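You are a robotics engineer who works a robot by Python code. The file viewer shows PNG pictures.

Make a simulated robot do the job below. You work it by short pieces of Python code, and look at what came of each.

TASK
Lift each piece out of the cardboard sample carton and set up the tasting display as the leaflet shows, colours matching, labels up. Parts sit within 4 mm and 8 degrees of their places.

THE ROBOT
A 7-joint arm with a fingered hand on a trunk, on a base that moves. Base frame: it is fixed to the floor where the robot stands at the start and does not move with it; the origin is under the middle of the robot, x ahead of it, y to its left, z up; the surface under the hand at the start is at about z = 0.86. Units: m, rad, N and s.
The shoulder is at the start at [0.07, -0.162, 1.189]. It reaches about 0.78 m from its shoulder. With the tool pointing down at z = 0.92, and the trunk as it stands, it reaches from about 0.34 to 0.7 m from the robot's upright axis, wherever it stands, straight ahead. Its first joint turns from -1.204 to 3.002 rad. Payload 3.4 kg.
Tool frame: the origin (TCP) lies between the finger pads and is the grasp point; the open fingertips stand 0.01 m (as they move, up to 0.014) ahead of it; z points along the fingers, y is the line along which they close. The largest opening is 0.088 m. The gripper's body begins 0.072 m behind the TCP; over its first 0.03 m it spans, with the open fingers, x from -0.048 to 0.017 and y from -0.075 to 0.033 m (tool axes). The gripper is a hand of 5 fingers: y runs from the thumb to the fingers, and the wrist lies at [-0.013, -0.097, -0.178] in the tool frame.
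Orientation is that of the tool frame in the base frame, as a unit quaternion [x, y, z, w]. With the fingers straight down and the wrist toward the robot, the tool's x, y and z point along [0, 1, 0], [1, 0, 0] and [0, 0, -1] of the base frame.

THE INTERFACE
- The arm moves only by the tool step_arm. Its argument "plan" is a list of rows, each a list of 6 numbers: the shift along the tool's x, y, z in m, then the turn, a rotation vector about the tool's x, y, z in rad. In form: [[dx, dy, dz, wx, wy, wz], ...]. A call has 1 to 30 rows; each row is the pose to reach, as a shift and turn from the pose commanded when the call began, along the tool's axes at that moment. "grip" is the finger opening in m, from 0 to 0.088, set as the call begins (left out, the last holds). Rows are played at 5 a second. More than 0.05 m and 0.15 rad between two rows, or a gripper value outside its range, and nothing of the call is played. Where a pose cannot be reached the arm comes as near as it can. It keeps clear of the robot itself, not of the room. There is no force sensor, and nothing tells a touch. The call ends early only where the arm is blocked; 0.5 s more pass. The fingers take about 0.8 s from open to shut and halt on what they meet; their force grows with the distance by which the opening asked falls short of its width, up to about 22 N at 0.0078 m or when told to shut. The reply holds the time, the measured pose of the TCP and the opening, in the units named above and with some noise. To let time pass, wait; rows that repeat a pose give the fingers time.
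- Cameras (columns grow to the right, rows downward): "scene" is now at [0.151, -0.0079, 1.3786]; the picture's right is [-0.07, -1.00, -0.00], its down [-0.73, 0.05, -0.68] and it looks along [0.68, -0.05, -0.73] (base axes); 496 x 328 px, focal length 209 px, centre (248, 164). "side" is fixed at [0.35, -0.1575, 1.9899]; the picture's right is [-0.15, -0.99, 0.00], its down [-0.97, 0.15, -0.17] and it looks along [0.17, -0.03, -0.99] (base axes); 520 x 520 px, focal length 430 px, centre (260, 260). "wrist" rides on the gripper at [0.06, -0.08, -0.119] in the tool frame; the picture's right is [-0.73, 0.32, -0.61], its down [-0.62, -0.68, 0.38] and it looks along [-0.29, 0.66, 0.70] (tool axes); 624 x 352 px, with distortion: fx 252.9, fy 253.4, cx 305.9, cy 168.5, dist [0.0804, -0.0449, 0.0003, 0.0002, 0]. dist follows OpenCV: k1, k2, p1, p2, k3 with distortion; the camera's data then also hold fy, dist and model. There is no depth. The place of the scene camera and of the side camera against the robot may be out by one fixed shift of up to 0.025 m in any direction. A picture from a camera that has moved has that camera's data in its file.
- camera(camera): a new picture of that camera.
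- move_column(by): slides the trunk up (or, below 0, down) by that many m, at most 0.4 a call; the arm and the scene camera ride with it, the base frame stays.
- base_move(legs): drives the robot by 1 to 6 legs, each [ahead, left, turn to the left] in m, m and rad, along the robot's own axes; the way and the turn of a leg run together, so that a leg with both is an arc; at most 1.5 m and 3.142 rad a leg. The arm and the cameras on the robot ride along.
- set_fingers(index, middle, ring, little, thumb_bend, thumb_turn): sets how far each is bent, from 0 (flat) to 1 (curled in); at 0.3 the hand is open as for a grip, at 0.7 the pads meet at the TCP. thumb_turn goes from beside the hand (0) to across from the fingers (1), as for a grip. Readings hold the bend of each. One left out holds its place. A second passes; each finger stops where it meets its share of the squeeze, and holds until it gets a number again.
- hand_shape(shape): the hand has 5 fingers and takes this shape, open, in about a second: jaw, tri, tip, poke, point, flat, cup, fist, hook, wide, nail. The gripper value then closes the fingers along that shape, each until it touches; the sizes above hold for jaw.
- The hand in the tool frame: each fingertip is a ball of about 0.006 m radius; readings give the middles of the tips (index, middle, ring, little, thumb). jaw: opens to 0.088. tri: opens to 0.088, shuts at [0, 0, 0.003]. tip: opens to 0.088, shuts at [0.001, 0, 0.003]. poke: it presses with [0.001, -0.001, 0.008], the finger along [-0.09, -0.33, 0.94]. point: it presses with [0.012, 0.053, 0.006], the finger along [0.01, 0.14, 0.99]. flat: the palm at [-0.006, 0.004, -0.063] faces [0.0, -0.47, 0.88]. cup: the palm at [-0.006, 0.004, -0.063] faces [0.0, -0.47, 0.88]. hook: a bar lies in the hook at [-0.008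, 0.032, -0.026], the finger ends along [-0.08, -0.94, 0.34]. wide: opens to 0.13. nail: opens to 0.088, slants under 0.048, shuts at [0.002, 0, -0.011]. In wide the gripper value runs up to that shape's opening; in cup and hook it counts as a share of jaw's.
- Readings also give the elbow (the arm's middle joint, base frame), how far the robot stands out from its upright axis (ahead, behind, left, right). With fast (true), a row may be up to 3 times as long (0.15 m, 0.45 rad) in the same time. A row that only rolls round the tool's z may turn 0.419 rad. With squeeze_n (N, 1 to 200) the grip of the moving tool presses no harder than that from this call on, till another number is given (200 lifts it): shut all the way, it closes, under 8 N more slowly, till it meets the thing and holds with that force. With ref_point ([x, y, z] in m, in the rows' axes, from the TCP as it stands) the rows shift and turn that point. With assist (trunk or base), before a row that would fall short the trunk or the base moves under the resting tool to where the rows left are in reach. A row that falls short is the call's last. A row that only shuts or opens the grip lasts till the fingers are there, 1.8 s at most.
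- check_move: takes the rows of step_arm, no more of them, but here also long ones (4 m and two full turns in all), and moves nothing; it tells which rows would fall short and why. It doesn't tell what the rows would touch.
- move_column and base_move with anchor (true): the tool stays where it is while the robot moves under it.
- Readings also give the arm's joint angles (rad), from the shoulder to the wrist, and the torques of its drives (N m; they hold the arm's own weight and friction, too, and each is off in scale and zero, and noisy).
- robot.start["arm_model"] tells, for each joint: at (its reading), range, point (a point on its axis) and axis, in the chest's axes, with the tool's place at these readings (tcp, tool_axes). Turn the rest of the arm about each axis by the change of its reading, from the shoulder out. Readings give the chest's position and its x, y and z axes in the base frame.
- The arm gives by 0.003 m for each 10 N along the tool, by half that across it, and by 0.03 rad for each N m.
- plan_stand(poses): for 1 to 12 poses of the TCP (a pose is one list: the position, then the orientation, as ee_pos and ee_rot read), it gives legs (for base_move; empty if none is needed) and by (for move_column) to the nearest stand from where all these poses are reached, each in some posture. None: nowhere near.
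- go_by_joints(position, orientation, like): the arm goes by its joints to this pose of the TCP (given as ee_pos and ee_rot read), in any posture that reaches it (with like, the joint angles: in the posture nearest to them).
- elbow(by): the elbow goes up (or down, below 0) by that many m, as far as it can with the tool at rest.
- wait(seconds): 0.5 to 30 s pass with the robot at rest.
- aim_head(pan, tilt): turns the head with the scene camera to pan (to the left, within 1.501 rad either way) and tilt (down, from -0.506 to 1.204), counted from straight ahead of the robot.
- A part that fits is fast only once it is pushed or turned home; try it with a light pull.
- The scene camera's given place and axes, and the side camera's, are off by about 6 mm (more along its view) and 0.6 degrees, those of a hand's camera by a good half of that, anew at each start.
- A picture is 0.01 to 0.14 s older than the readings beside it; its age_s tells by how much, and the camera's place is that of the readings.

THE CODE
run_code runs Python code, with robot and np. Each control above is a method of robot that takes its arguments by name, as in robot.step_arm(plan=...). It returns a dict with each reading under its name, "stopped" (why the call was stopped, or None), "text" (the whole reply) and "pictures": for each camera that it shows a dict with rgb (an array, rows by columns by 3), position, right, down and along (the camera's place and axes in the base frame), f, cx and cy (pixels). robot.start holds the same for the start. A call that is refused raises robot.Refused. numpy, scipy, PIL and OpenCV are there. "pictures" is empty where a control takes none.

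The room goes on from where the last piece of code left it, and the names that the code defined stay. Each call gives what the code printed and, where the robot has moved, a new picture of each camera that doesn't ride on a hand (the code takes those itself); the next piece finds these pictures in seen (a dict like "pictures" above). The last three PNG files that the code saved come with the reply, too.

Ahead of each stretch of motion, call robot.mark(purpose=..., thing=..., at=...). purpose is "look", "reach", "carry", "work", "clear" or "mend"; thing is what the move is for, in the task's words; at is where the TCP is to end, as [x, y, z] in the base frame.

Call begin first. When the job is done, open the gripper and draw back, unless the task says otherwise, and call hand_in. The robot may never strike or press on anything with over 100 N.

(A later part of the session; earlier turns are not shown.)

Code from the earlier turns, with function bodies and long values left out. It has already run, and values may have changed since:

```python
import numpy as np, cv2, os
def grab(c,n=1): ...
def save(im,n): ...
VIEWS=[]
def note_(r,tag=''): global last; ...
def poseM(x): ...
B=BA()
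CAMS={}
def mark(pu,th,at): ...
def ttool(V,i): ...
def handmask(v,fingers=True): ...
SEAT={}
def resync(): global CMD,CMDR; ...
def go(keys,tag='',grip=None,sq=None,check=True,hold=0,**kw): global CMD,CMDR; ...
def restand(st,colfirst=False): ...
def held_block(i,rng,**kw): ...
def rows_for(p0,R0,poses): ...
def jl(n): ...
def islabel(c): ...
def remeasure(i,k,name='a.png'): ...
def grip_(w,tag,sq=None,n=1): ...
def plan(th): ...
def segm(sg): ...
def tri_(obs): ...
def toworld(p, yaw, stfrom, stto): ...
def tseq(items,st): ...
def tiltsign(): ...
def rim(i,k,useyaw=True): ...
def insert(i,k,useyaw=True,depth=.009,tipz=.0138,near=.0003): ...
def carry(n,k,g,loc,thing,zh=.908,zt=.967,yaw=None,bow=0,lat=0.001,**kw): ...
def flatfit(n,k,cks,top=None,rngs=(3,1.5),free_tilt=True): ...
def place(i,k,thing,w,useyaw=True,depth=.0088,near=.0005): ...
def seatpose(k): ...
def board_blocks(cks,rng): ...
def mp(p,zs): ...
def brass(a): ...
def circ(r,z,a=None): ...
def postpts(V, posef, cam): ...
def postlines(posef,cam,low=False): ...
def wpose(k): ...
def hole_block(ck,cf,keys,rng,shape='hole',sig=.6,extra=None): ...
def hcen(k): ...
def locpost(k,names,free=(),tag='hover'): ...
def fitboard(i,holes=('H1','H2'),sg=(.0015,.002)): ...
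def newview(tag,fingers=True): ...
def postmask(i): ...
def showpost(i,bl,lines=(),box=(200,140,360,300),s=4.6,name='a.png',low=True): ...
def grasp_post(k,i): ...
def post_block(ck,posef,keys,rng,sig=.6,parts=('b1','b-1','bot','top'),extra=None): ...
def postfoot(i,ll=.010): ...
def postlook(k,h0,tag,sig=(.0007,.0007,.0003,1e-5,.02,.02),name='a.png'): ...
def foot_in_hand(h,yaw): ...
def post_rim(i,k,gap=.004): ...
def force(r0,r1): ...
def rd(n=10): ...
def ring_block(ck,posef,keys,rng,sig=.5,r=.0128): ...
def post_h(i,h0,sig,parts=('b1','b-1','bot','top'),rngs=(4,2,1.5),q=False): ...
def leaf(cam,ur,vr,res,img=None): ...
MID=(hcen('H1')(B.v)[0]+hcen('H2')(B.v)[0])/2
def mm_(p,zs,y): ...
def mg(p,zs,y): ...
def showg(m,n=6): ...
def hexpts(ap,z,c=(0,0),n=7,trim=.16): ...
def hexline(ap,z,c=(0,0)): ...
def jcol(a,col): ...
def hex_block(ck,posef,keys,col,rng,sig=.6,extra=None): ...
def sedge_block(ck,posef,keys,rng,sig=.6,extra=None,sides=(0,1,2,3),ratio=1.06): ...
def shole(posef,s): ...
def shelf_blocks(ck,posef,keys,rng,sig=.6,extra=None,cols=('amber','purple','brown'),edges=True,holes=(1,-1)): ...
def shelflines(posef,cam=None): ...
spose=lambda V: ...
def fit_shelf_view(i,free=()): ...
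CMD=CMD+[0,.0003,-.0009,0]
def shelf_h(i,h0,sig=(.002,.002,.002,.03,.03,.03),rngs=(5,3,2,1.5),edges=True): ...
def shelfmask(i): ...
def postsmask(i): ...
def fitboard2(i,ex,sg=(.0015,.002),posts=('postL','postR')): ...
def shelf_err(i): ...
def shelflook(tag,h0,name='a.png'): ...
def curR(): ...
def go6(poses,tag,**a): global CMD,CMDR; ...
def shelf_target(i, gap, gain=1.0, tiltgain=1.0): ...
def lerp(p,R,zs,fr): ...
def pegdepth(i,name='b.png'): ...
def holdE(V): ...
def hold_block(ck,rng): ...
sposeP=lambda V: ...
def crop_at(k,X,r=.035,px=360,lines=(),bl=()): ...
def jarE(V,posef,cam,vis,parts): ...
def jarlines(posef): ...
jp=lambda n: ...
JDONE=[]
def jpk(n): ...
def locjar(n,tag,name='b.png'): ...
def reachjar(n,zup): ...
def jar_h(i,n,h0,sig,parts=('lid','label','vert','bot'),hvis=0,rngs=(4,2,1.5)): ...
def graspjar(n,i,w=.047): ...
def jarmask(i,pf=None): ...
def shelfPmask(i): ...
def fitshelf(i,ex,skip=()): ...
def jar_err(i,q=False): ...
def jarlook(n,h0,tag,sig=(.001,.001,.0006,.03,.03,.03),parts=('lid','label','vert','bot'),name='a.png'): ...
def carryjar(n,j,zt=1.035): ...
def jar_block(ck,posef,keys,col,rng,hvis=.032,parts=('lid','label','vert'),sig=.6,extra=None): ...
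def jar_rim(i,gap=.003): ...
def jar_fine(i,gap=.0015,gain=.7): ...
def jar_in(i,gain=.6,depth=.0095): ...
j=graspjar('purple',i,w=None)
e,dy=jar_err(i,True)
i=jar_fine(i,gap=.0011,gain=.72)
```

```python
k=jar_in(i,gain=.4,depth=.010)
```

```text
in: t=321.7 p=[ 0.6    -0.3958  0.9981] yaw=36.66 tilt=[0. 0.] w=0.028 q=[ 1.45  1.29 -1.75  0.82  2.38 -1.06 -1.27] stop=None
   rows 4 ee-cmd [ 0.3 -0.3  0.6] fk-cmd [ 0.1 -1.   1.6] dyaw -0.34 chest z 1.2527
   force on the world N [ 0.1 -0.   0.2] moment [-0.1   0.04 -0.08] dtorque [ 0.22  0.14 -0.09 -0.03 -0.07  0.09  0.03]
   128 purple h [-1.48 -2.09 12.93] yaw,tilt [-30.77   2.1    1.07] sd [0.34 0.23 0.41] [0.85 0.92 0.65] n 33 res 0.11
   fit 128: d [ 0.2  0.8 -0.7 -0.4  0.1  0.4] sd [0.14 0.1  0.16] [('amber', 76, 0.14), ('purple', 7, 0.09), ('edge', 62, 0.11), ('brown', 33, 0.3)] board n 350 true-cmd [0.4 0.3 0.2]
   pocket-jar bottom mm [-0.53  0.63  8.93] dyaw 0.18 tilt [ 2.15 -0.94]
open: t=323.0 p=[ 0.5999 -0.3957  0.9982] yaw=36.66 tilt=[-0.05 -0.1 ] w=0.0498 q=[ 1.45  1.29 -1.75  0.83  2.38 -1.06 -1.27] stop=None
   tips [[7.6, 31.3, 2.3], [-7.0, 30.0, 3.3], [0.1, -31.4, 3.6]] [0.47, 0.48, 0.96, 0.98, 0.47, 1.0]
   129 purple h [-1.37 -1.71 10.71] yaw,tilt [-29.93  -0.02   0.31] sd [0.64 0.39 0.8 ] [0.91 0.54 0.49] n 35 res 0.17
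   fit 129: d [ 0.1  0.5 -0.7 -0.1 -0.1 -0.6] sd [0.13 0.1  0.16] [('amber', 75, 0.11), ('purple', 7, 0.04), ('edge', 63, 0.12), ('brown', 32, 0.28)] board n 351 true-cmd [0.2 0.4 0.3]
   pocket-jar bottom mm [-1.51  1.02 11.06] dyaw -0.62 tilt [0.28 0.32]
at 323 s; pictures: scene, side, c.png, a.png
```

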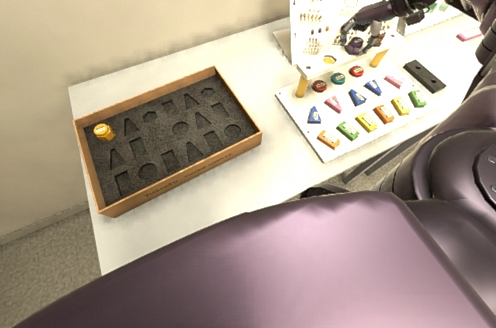

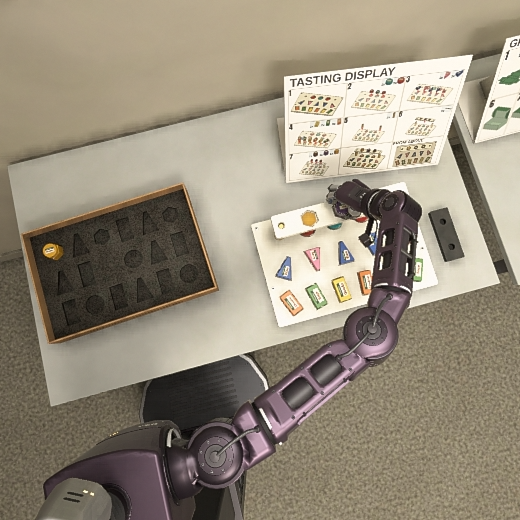

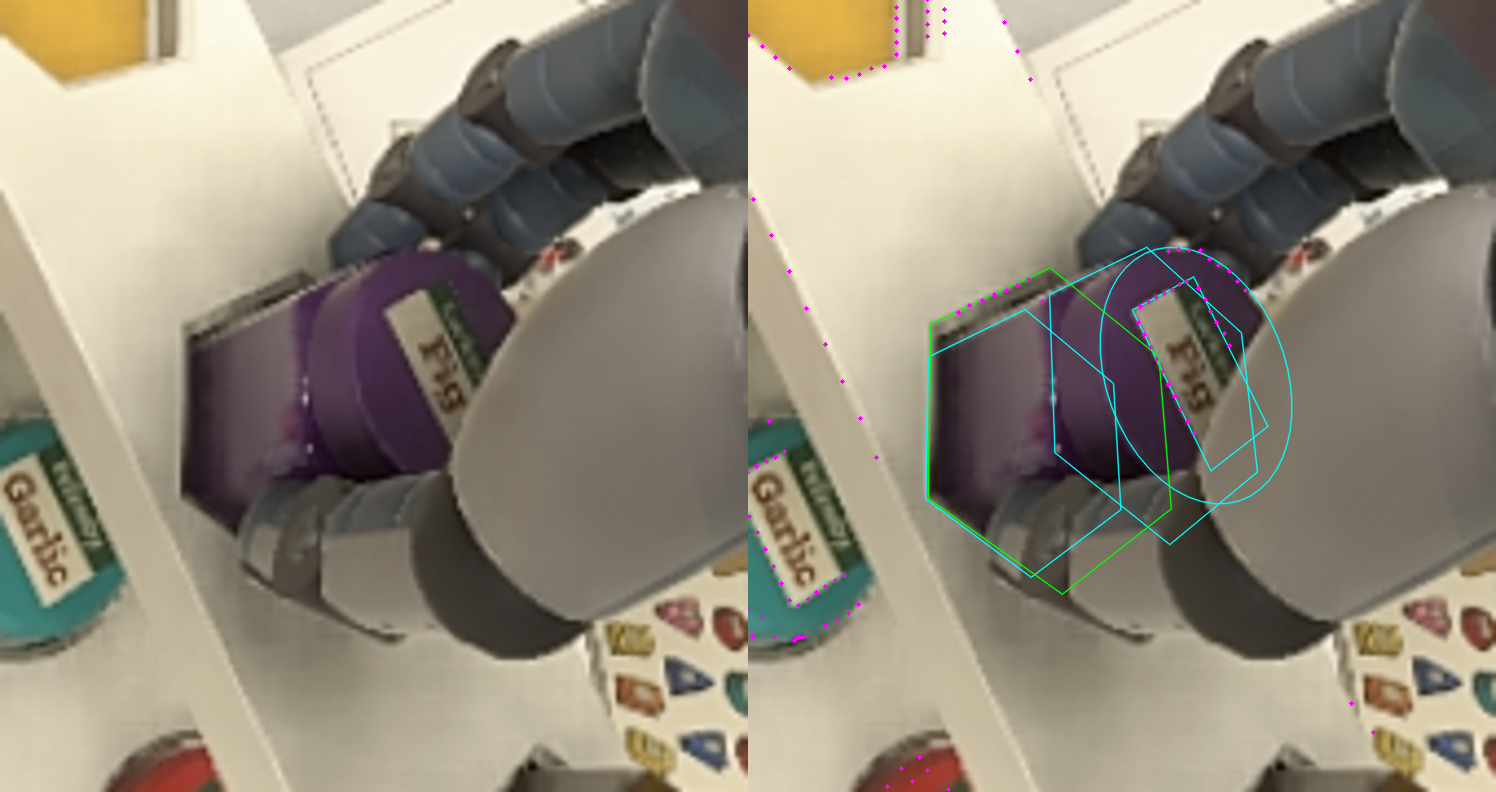

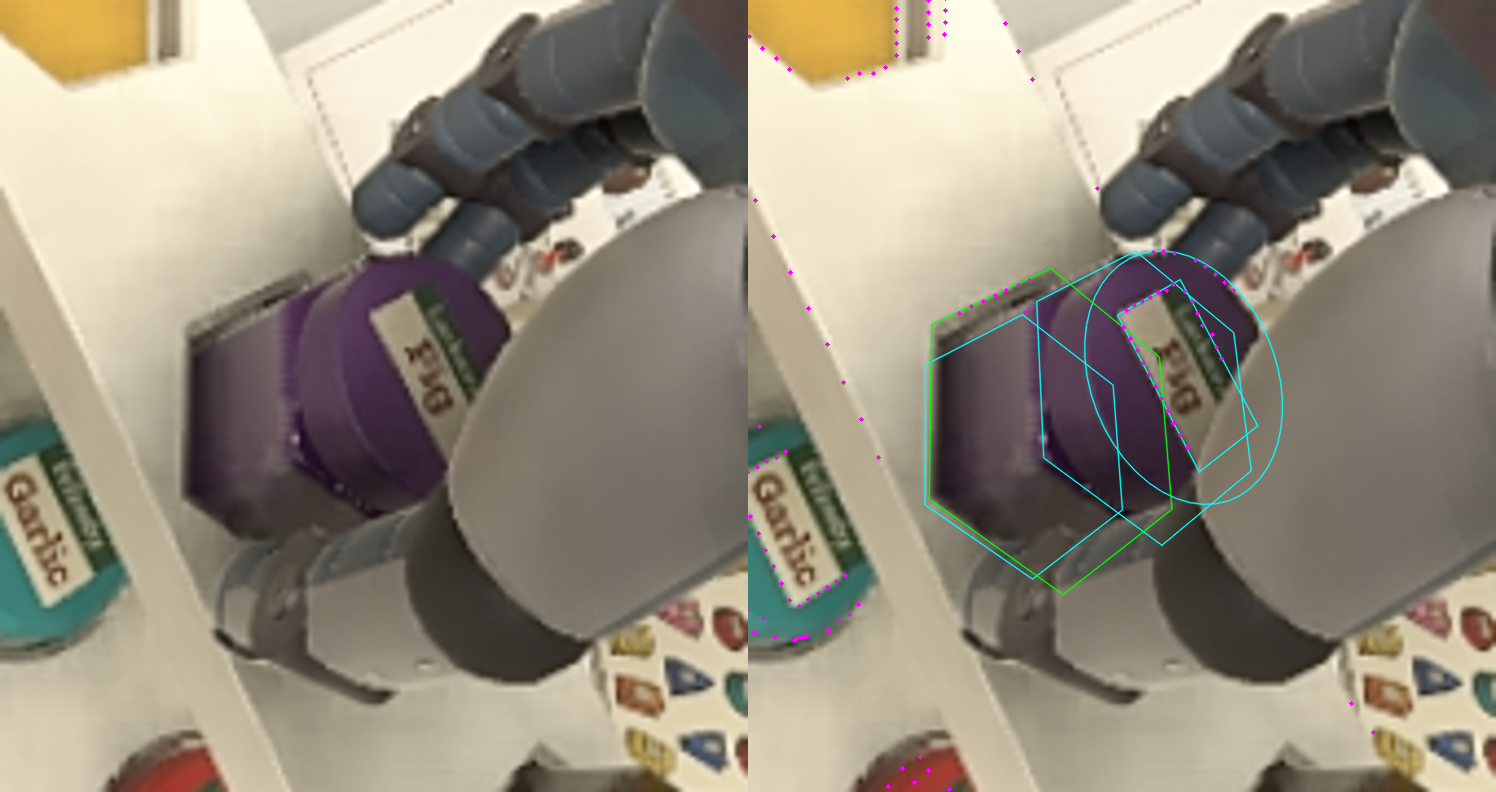

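```python
B.v['jpurple'][:3]=jpk('purple')+[.0006,-.0008,.030]
i=reachjar('amber',1.042)
```

```text
hover: t=327.5 p=[0.6227 0.3278 0.9439] yaw=39.18 tilt=[-0.05 -0.1 ] w=0.0498 q=[ 1.33 -0.08 -1.68  1.07  0.94 -0.88  0.8 ] stop=None
   rows 20 ee-cmd [0.  0.5 0.9] fk-cmd [1.4 0.1 0.8] dyaw -0.1 chest z 1.2523
130 amber [623.4 331.5 920.9] [ 8.96 -0.03  0.02] sd yaw 0.7 true-cmd [ 0.3 -0.2  1. ] [('amber', 58, 0.23)]
at 327 s; pictures: scene, side, b.png
```

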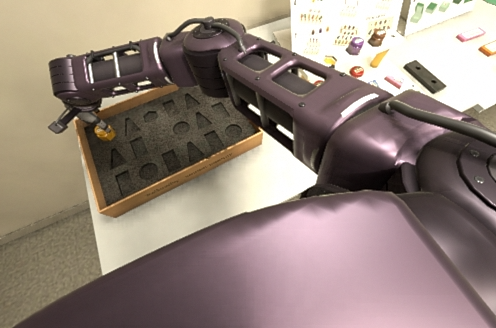

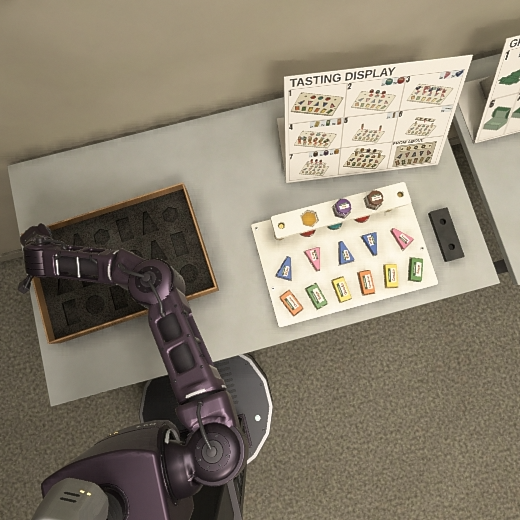

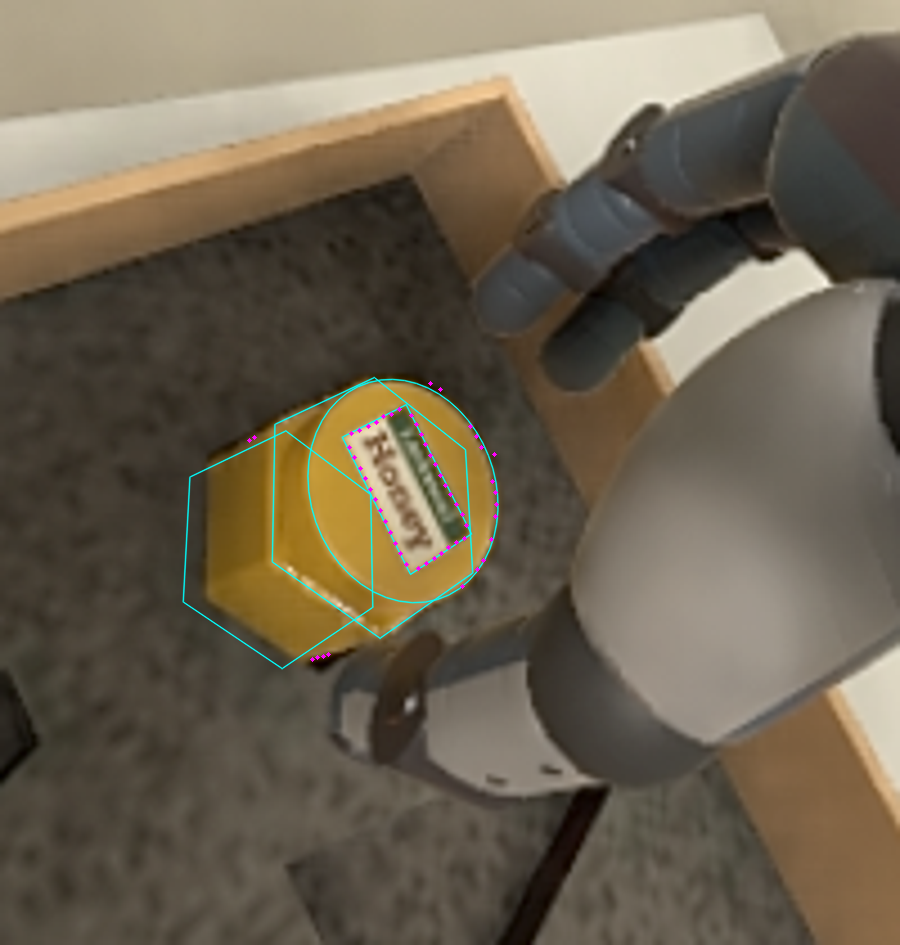

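```python
j=graspjar('amber',i,w=None)
```

```text
down: t=328.7 p=[0.6242 0.3325 0.9062] yaw=39.18 tilt=[-0.05 -0.1 ] w=0.0498 q=[ 1.23 -0.12 -1.63  0.96  0.87 -0.84  0.73] stop=None
   rows 5 ee-cmd [ 0.6  0.5 -1.5] fk-cmd [ 0.8 -0.3 -0.1] dyaw -0.22 chest z 1.2508
   force on the world N [-1.9  0.4  0.1] moment [-0.06 -0.44 -0.26] dtorque [ 0.19 -0.65 -0.82  0.56 -0.09  0.01  0.08]
shut: t=330.2 p=[0.6243 0.3326 0.9061] yaw=39.18 tilt=[-0.05 -0.1 ] w=0.0304 q=[ 1.23 -0.12 -1.63  0.96  0.87 -0.84  0.73] stop=None
   tips [[8.0, 19.8, 3.3], [-6.8, 20.4, 3.2], [0.0, -23.1, 1.9]] [0.57, 0.57, 0.98, 0.99, 0.55, 1.0]
   131 amber h [-2.03  0.8  13.88] yaw,tilt [-30.12   0.16   0.03] sd [0.55 0.36 0.66] [1.17 0.52 0.54] n 23 res 0.09
at 330 s; pictures: scene, side, a.png
```

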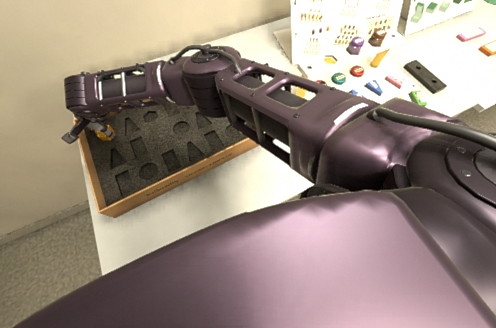

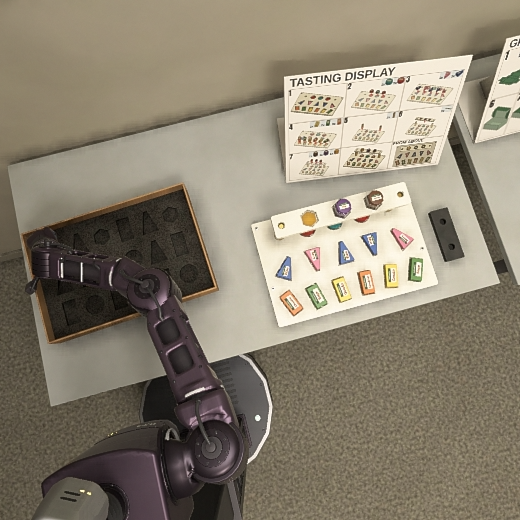

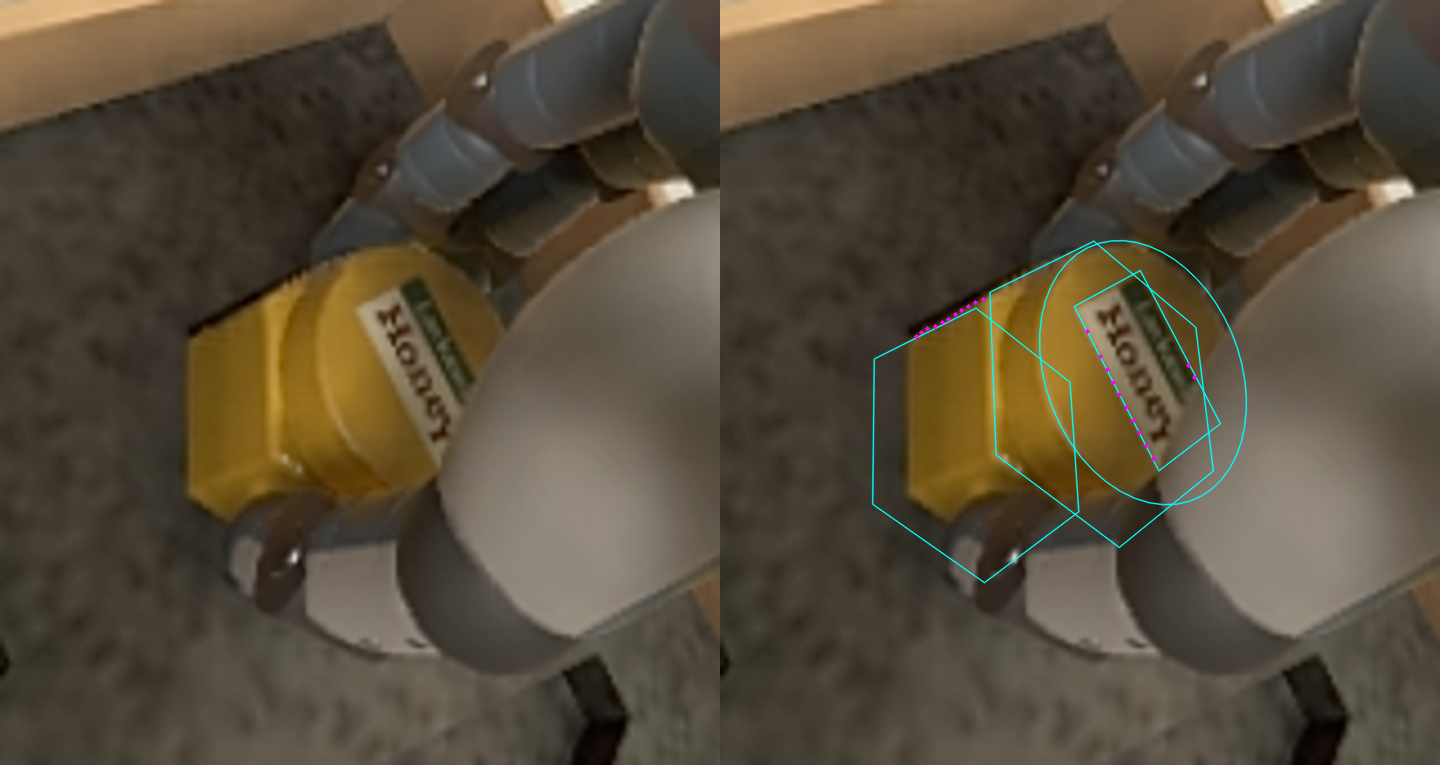

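```python
i=carryjar('amber',j)
e,dy=jar_err(i,True); assert np.linalg.norm(e[:2])<.007 and abs(dy)<4 and e[2]<-.005
off=ttool(B.v,i)[0]-CMD[:3]; a=CMD+np.r_[e+.8*(off-[-.0003,0,-.0002]),.7*dy]; gap=.0025; dz=CMD[2]-a[2]
go([a+[0,0,gap+(dz-gap)*.5,0],a+[0,0,gap,0]],'rim',vmax=.0035,rad=.002,v0=.003,v1=.003)
i=jarlook('amber',B.v['h%d'%i],'amber at rim',sig=(.0007,.0007,.0003,.015,.015,.015))
```

```text
carry: t=334.7 p=[ 0.5905 -0.3189  1.0178] yaw=36.15 tilt=[ 0.05 -0.15] w=0.0297 q=[ 1.27  1.44 -1.41  1.35  2.02 -0.92 -0.81] stop=None
   rows 20 ee-cmd [-1.3 -1.7  1.1] fk-cmd [-1.2 -1.8  0.9] dyaw -0.21 chest z 1.2517
   132 amber h [-2.06  0.04 13.28] yaw,tilt [-30.88   1.5    0.66] sd [0.32 0.2  0.39] [0.83 0.39 0.38] n 65 res 0.22
   fit 132: d [ 0.6  0.1 -0.9 -0.3  0.4  0.3] sd [0.17 0.13 0.25] [('amber', 23, 0.27), ('edge', 44, 0.13), ('purple', 38, 0.28)] board n 257 true-cmd [-0.6 -1.3  0.1]
   pocket-jar bottom mm [  1.06   2.01 -10.53] dyaw 0.88 tilt [ 1.28 -0.64]
rim: t=335.6 p=[ 0.5924 -0.3177  1.0085] yaw=36.66 tilt=[0. 0.] w=0.0284 q=[ 1.25  1.43 -1.42  1.34  2.03 -0.91 -0.84] stop=None
   rows 3 ee-cmd [-0.2 -1.4 -0.4] fk-cmd [-0.8 -0.8 -0.5] dyaw -0.13 chest z 1.2517
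   133 amber h [-2.22 -0.35 13.07] yaw,tilt [-30.97   1.44   0.46] sd [0.22 0.15 0.25] [0.61 0.34 0.32] n 65 res 0.24
   fit 133: d [ 0.6  0.1 -0.1 -0.1  0.1  0.1] sd [0.17 0.13 0.23] [('amber', 19, 0.46), ('edge', 36, 0.12), ('purple', 34, 0.26)] board n 248 true-cmd [ 0.1 -1.  -0.4]
   pocket-jar bottom mm [-0.7   1.04 -2.04] dyaw 0.4 tilt [ 1.2  -0.78]
at 336 s; pictures: scene, side, a.png
```

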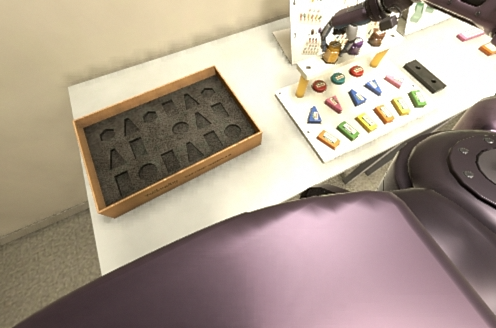

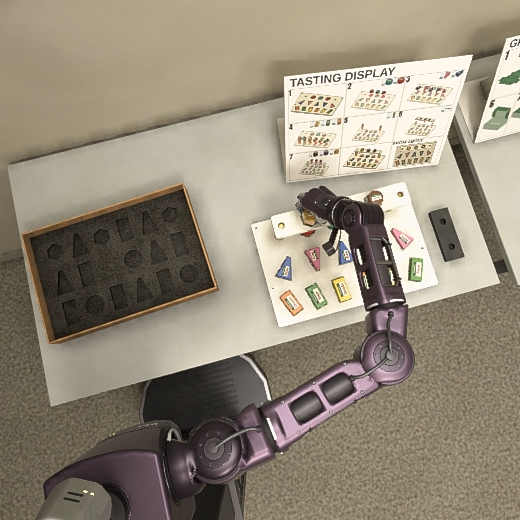

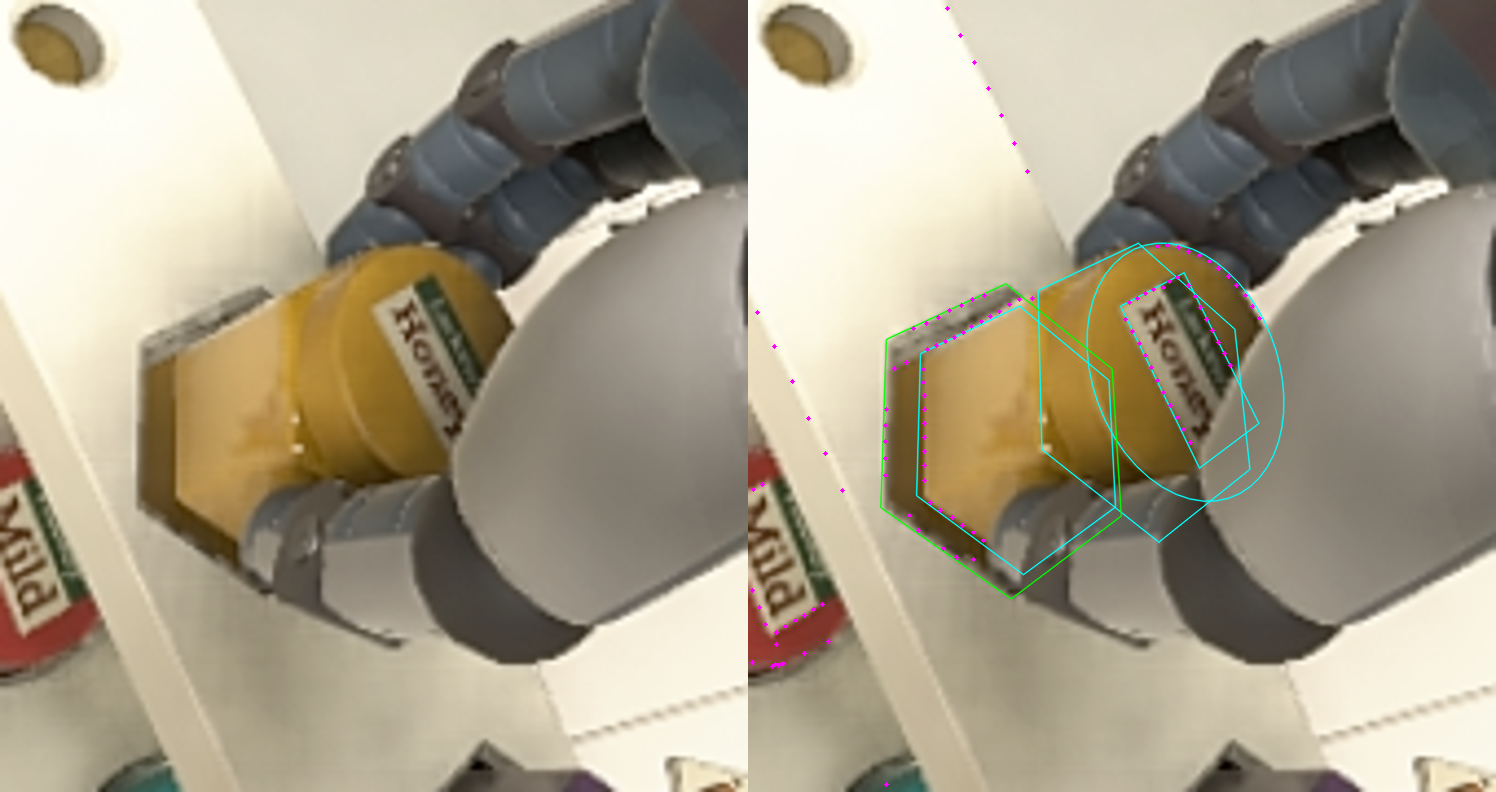

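```python
k=jar_in(i,gain=.8,depth=.0098)
```

```text
in: t=336.8 p=[ 0.5915 -0.3154  0.9967] yaw=36.67 tilt=[ 0.1  -0.05] w=0.0275 q=[ 1.22  1.42 -1.43  1.34  2.04 -0.87 -0.85] stop=None
   rows 4 ee-cmd [-0.5  0.  -0.4] fk-cmd [-0.7  0.4  0.1] dyaw -0.28 chest z 1.2517
   force on the world N [-1.3 -0.7  0.1] moment [ 0.28 -0.21  0.13] dtorque [-0.17  0.52 -0.13 -0.07  0.15 -0.11 -0.07]
   134 amber h [-2.47 -0.12 12.84] yaw,tilt [-30.2    0.24   0.99] sd [0.34 0.22 0.41] [0.78 0.57 0.56] n 50 res 0.14
   fit 134: d [ 0.1  0.1 -0.3 -0.4  0.5  0.1] sd [0.16 0.13 0.21] [('amber', 6, 0.08), ('edge', 36, 0.11), ('purple', 29, 0.26)] board n 245 true-cmd [-0.5  0.3 -0.4]
   pocket-jar bottom mm [ 0.55 -0.2  10.09] dyaw -0.35 tilt [0.83 0.54]
open: t=338.1 p=[ 0.5912 -0.3155  0.9969] yaw=36.67 tilt=[ 0.1  -0.05] w=0.0524 q=[ 1.22  1.42 -1.43  1.34  2.05 -0.87 -0.85] stop=None
   tips [[8.3, 30.8, 3.8], [-8.0, 29.7, 2.9], [0.4, -31.2, 2.7]] [0.47, 0.48, 0.97, 0.97, 0.45, 1.0]
   135 amber h [-2.05 -0.52 11.72] yaw,tilt [-29.86  -0.03   0.67] sd [0.63 0.38 0.78] [0.81 0.45 0.46] n 52 res 0.16
   fit 135: d [ 0.4 -0.3 -0.3 -0.4  0.5 -0. ] sd [0.17 0.13 0.22] [('amber', 6, 0.05), ('edge', 35, 0.06), ('purple', 29, 0.25)] board n 246 true-cmd [-0.5  0.2 -0.3]
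   pocket-jar bottom mm [-0.23  0.06 11.05] dyaw -0.69 tilt [0.45 0.52]
at 338 s; pictures: scene, side, c.png, a.png
```

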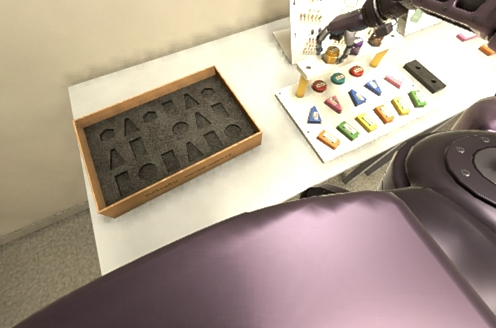

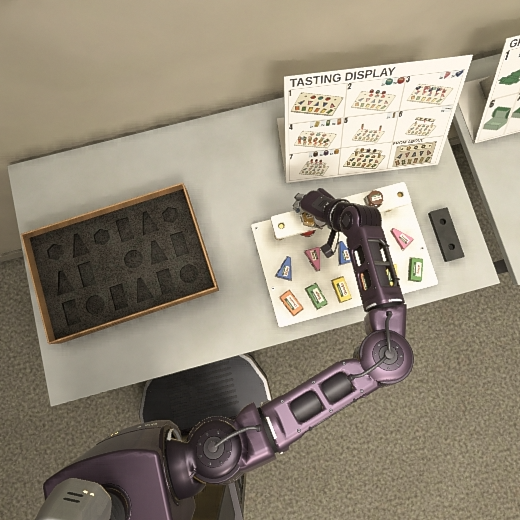

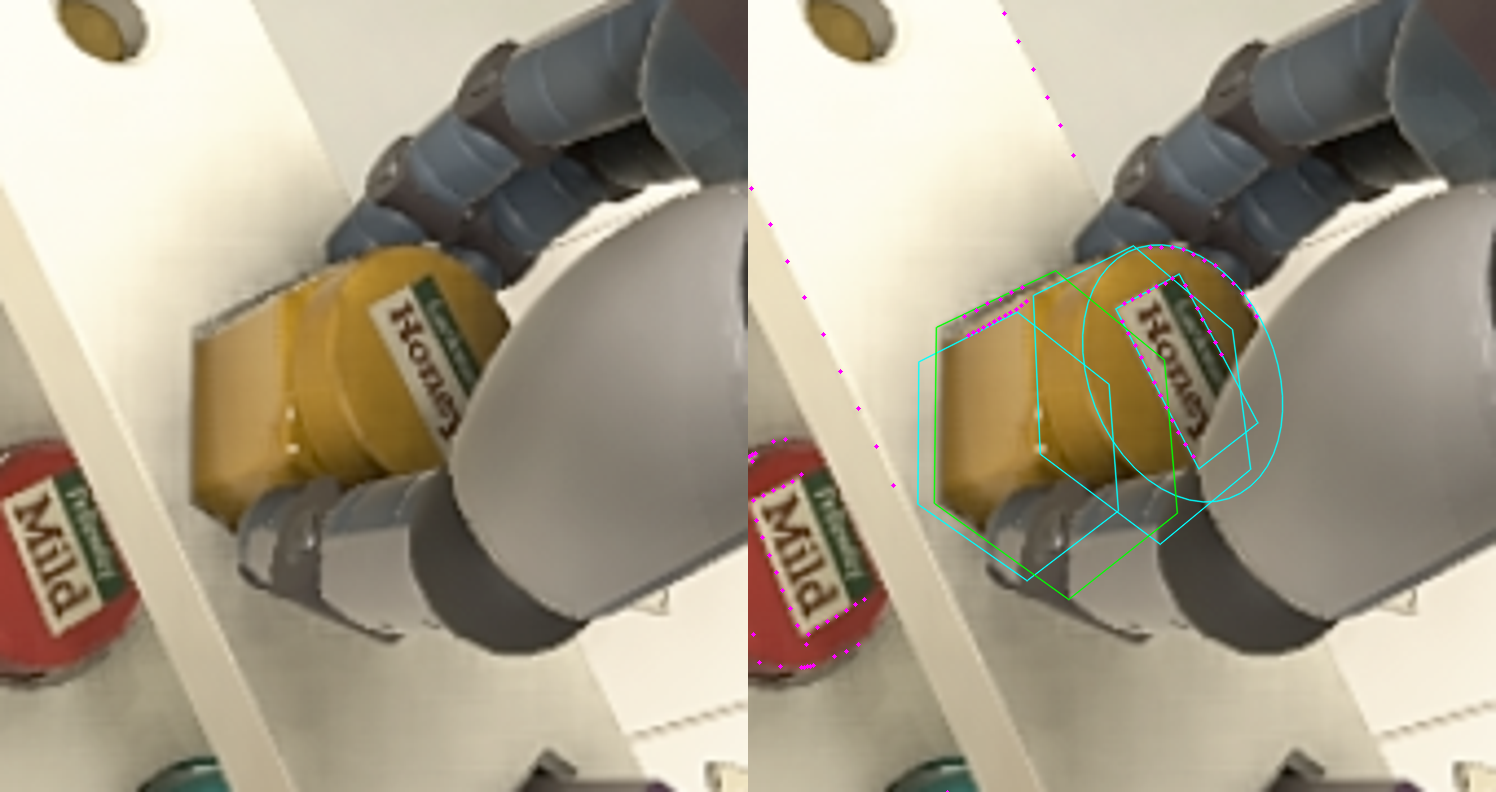

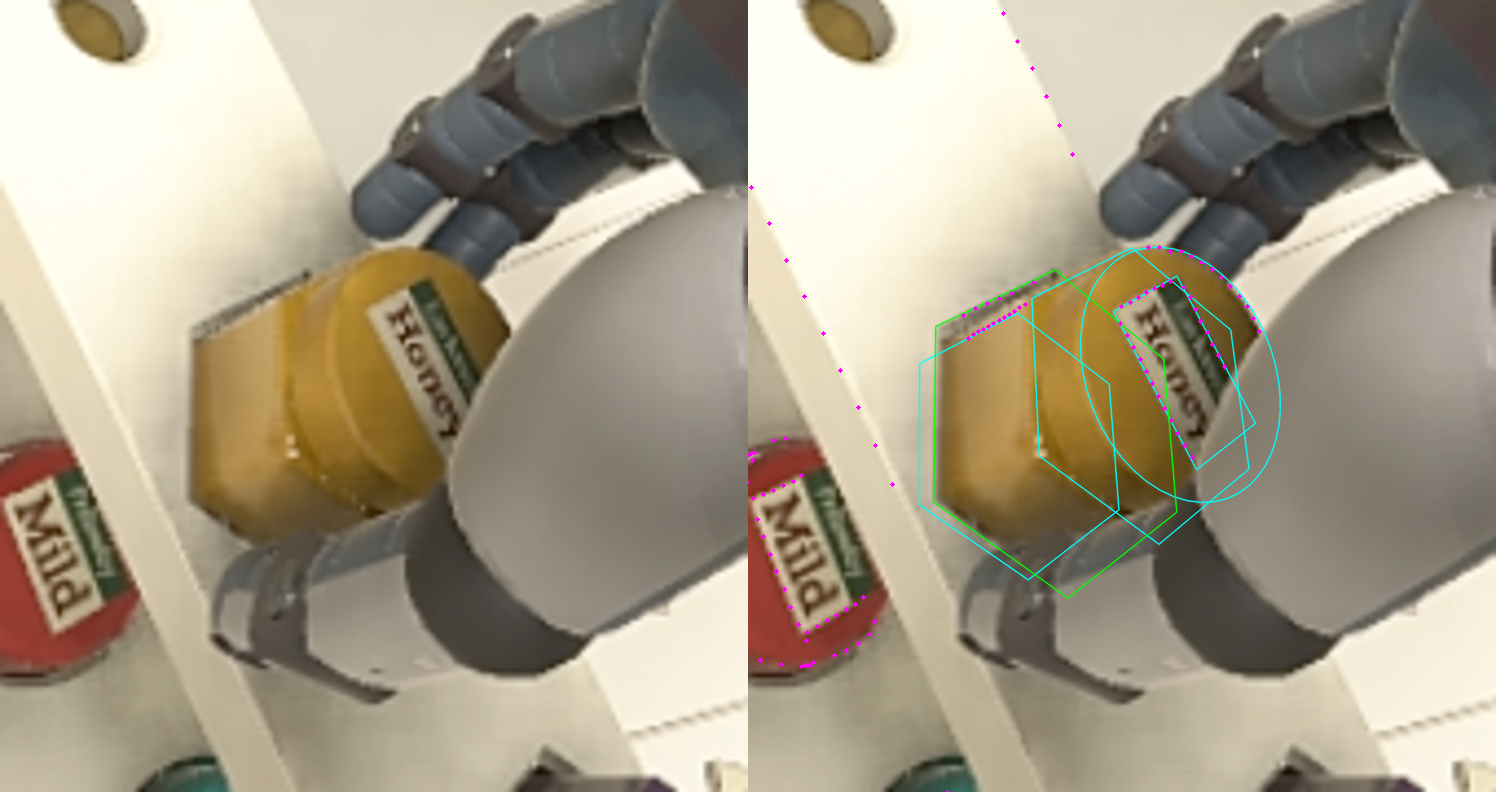

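```python
B.v['jamber'][:3]=jpk('amber')+[0,0,.030]
mark('clear','amber jar',[.48,-.45,1.13])
go([[CMD[0],CMD[1],1.07,CMD[3]],[.48,-.45,1.13,15]],'draw back',grip=.085,rad=.025)
iF=newview('final'); gSF=grab('side',12); gCF=grab('scene',12)
save(cv2.resize(VIEWS[iF]['p']['rgb'],None,fx=2.3,fy=2.3,interpolation=cv2.INTER_CUBIC),'a.png')
save(cv2.resize(gCF['rgb'][15:175,265:465],None,fx=7,fy=7,interpolation=cv2.INTER_CUBIC),'b.png')
save(cv2.resize(gSF['rgb'][170:340,235:480],None,fx=6,fy=6,interpolation=cv2.INTER_CUBIC),'c.png')
```

```text
draw back: t=341.1 p=[ 0.4791 -0.4496  1.1307] yaw=15.11 tilt=[ 0.34 -0.12] w=0.082 q=[ 1.47  1.79 -1.29  1.35  1.92 -1.22 -0.64] stop=None
   rows 9 ee-cmd [-0.9  0.4  0.7] fk-cmd [0.1 0.6 1. ] dyaw 0.06 chest z 1.2504
at 341 s; pictures: scene, side, a.png, b.png, c.png
```

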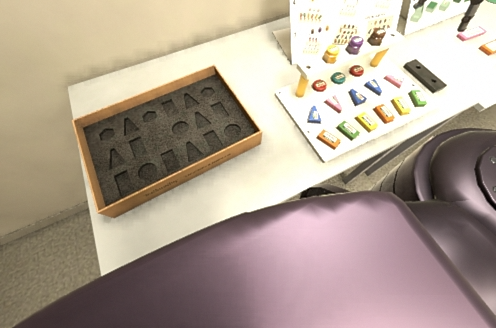

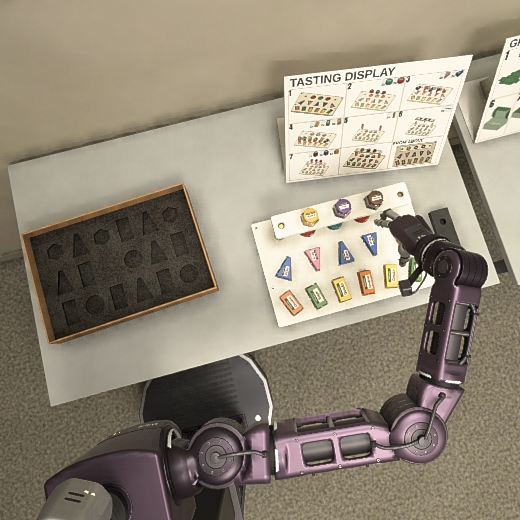

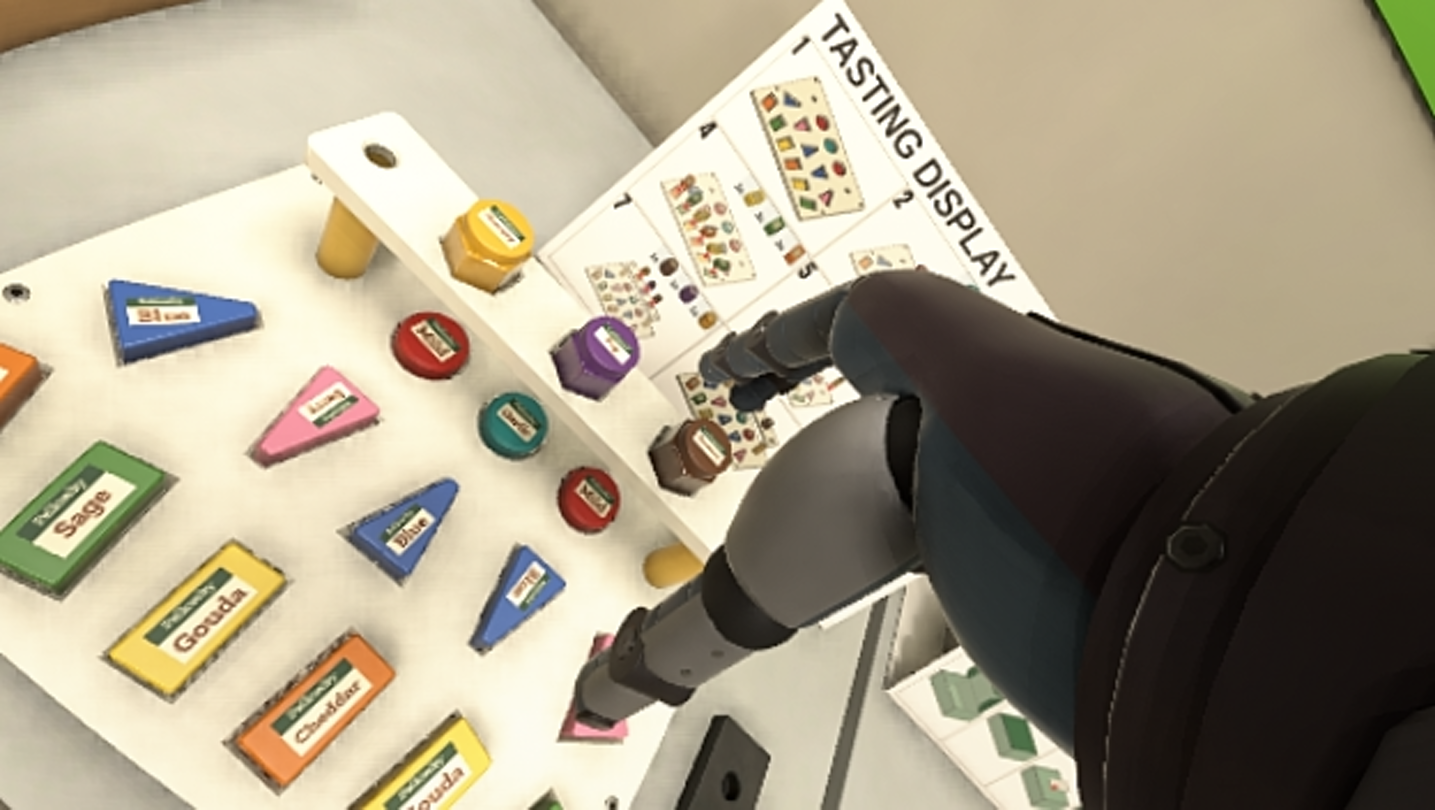

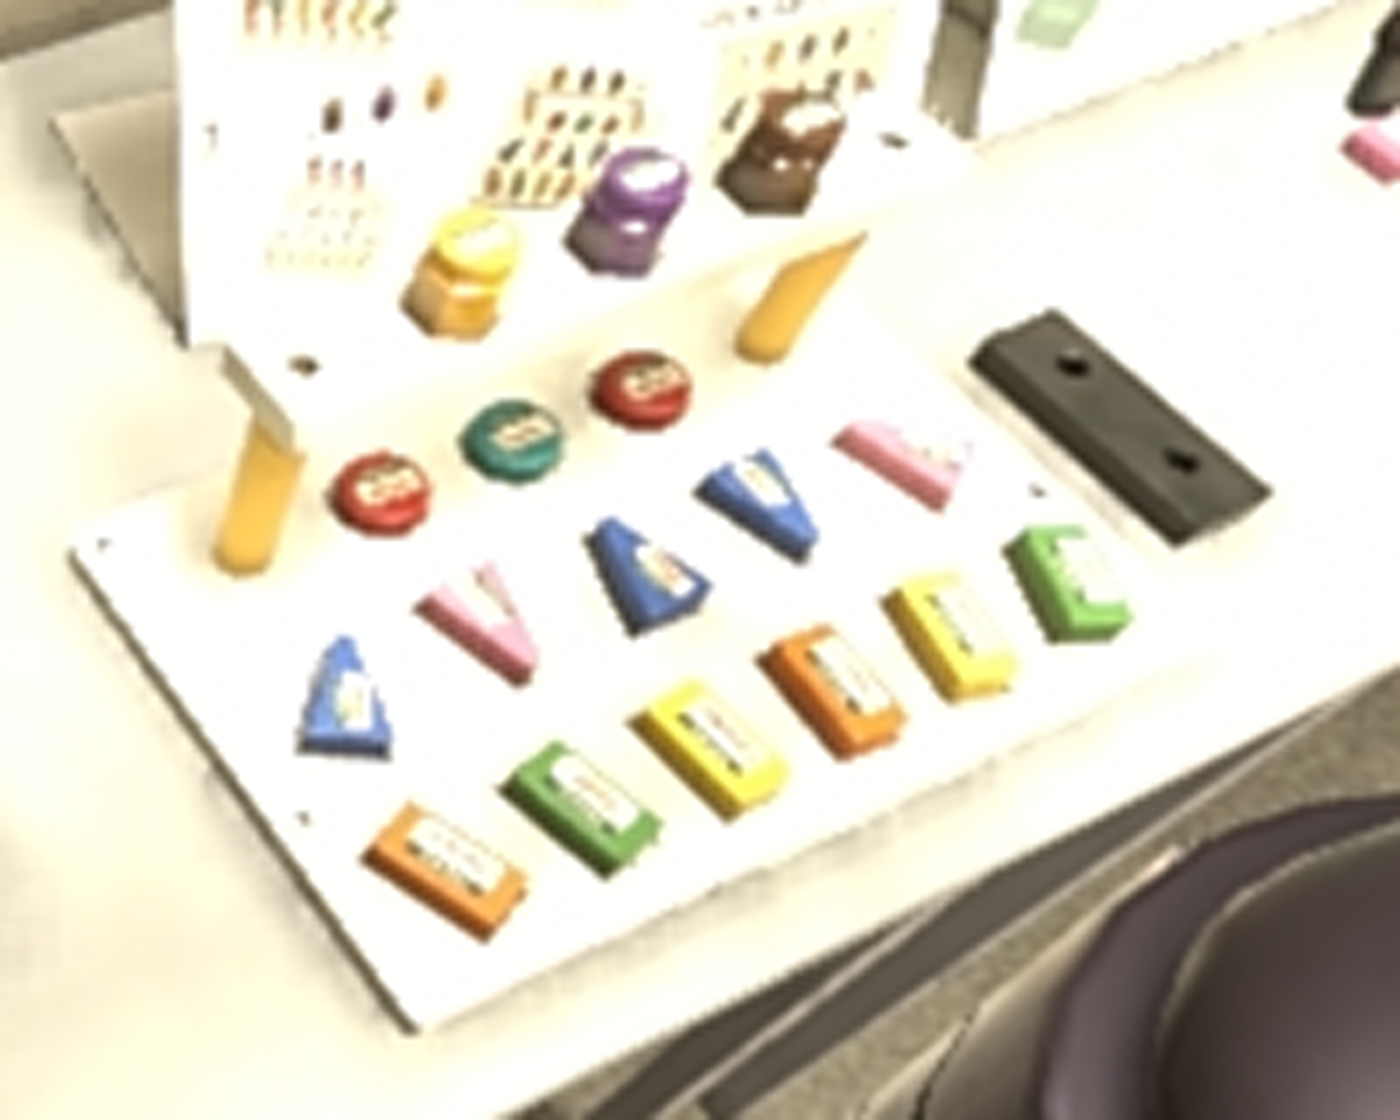

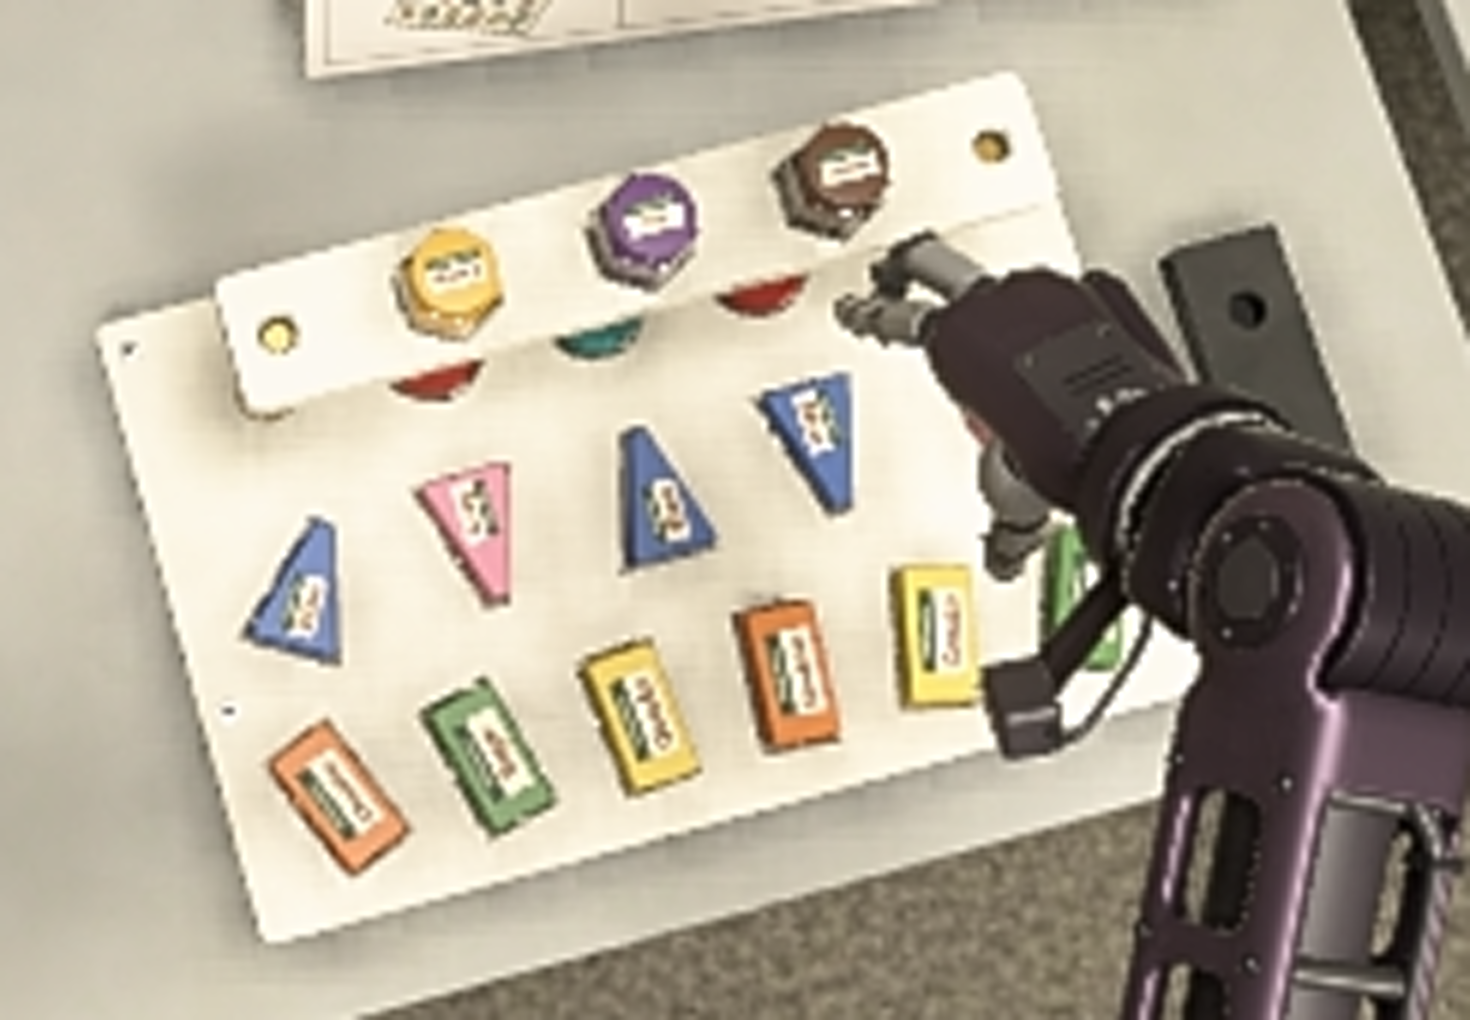

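```python
ex=handmask(VIEWS[iF]); jm=np.zeros_like(ex)
for m in JDONE: jm|=jarmask(iF,jp(m))
bb=fitboard2(iF,ex|jm|shelfPmask(iF),posts=())
B.add('shelfF',B.v['shelfP'],[.003,.003,.001,.02,.01,.005]); sF=lambda V:poseM(V['shelfF'])
CAMS['sF']=(CAMS['s'][0],CAMS['s'][1],gSF['f32'].astype(np.float32),None)
for m in JDONE: B.prior['j'+m]=(B.v['j'+m].copy(),np.array([.003,.003,.001,.05,.02,.02]))
for rng in (2,1.5):
    bl=shelf_blocks(iF,sF,['shelfF'],rng,extra=jm,cols=(),holes=(1,))+[b for b in [jar_block(iF,jp(m),['j'+m],m,rng,hvis=.028) for m in JDONE] if b]
    for it in range(2): rr=B.step(bl,['shelfF']+['j'+m for m in JDONE])
print('shelf - nominal mm',np.round((B.v['shelfF'][:3]-(MID+[0,0,.105]))*1e3,1),'deg',np.round(np.degrees(B.v['shelfF'][3:]-[B.v['board'][3],0,0]),2))
for m in JDONE: print(m,np.round((B.v['j'+m][:3]-jpk(m)-[0,0,.03])*1e3,1),np.round(np.degrees(B.v['j'+m][3:]-[B.v['shelfP'][3],0,0]),1))
print({k:SEAT[k][0] for k in SEAT})
g0=robot.start['pictures']['side']['rgb'].astype(np.float32); g1=gSF['f32'].astype(np.float32)
for nm,(x0,y0,x1,y1) in dict(carton=(15,215,75,350),carton_right=(190,200,225,300),leaflet=(280,55,475,180),other=(470,35,520,145)).items():
    a=cv2.cvtColor(g0[y0:y1,x0:x1],cv2.COLOR_RGB2GRAY); b=cv2.cvtColor(g1[y0:y1,x0:x1],cv2.COLOR_RGB2GRAY); print(nm,np.round(cv2.phaseCorrelate(a,b)[0],2),'px')
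save(np.concatenate([g0,g1],1).astype(np.uint8),'a.png')
```

```text
board fit view 136: d [ 0.  -0.  -1.1 -0.6 -0.   0.3] sd [0.47 0.45 0.42 1.57 1.78 1.08] [('edge', 27, 0.14), ('red1', 75, 0.62), ('teal', 83, 0.36), ('red2', 81, 0.25), ('blue3', 85, 0.24), ('blue2', 85, 0.16), ('blue1', 88, 0.27), ('pink1', 85, 0.15), ('pink2', 11, 0.43), ('green1', 84, 0.21), ('yellow2', 93, 0.33), ('orange1', 95, 0.27), ('orange2', 18, 0.34), ('yellow1', 55, 0.4)] true-cmd [-0.4  0.6 -0.5]
shelf - nominal mm [-0.5 -1.   0.6] deg [ 0.3   0.3  -0.12]
brown [ 0.7 -0.5 -0.2] [-0.7 -0.1  0.9]
purple [ 0.3 -0.9 -0.2] [0.5 0.2 0.7]
amber [-0.6  0.6 -0.8] [1.7 0.  0.4]
{'R1': 'red1', 'R2': 'teal', 'R3': 'red2', 'W3': 'blue3', 'W1': 'blue2', 'W4': 'blue1', 'W2': 'pink1', 'W5': 'pink2', 'B2': 'green1', 'B3': 'yellow2', 'B4': 'orange1', 'B1': 'orange2', 'B5': 'yellow1', 'B6': 'green2'}
carton [-0.61  0.81] px
carton_right [0.   0.35] px
leaflet [0.02 0.52] px
other [0.01 0.02] px
at 341 s; pictures: a.png
```

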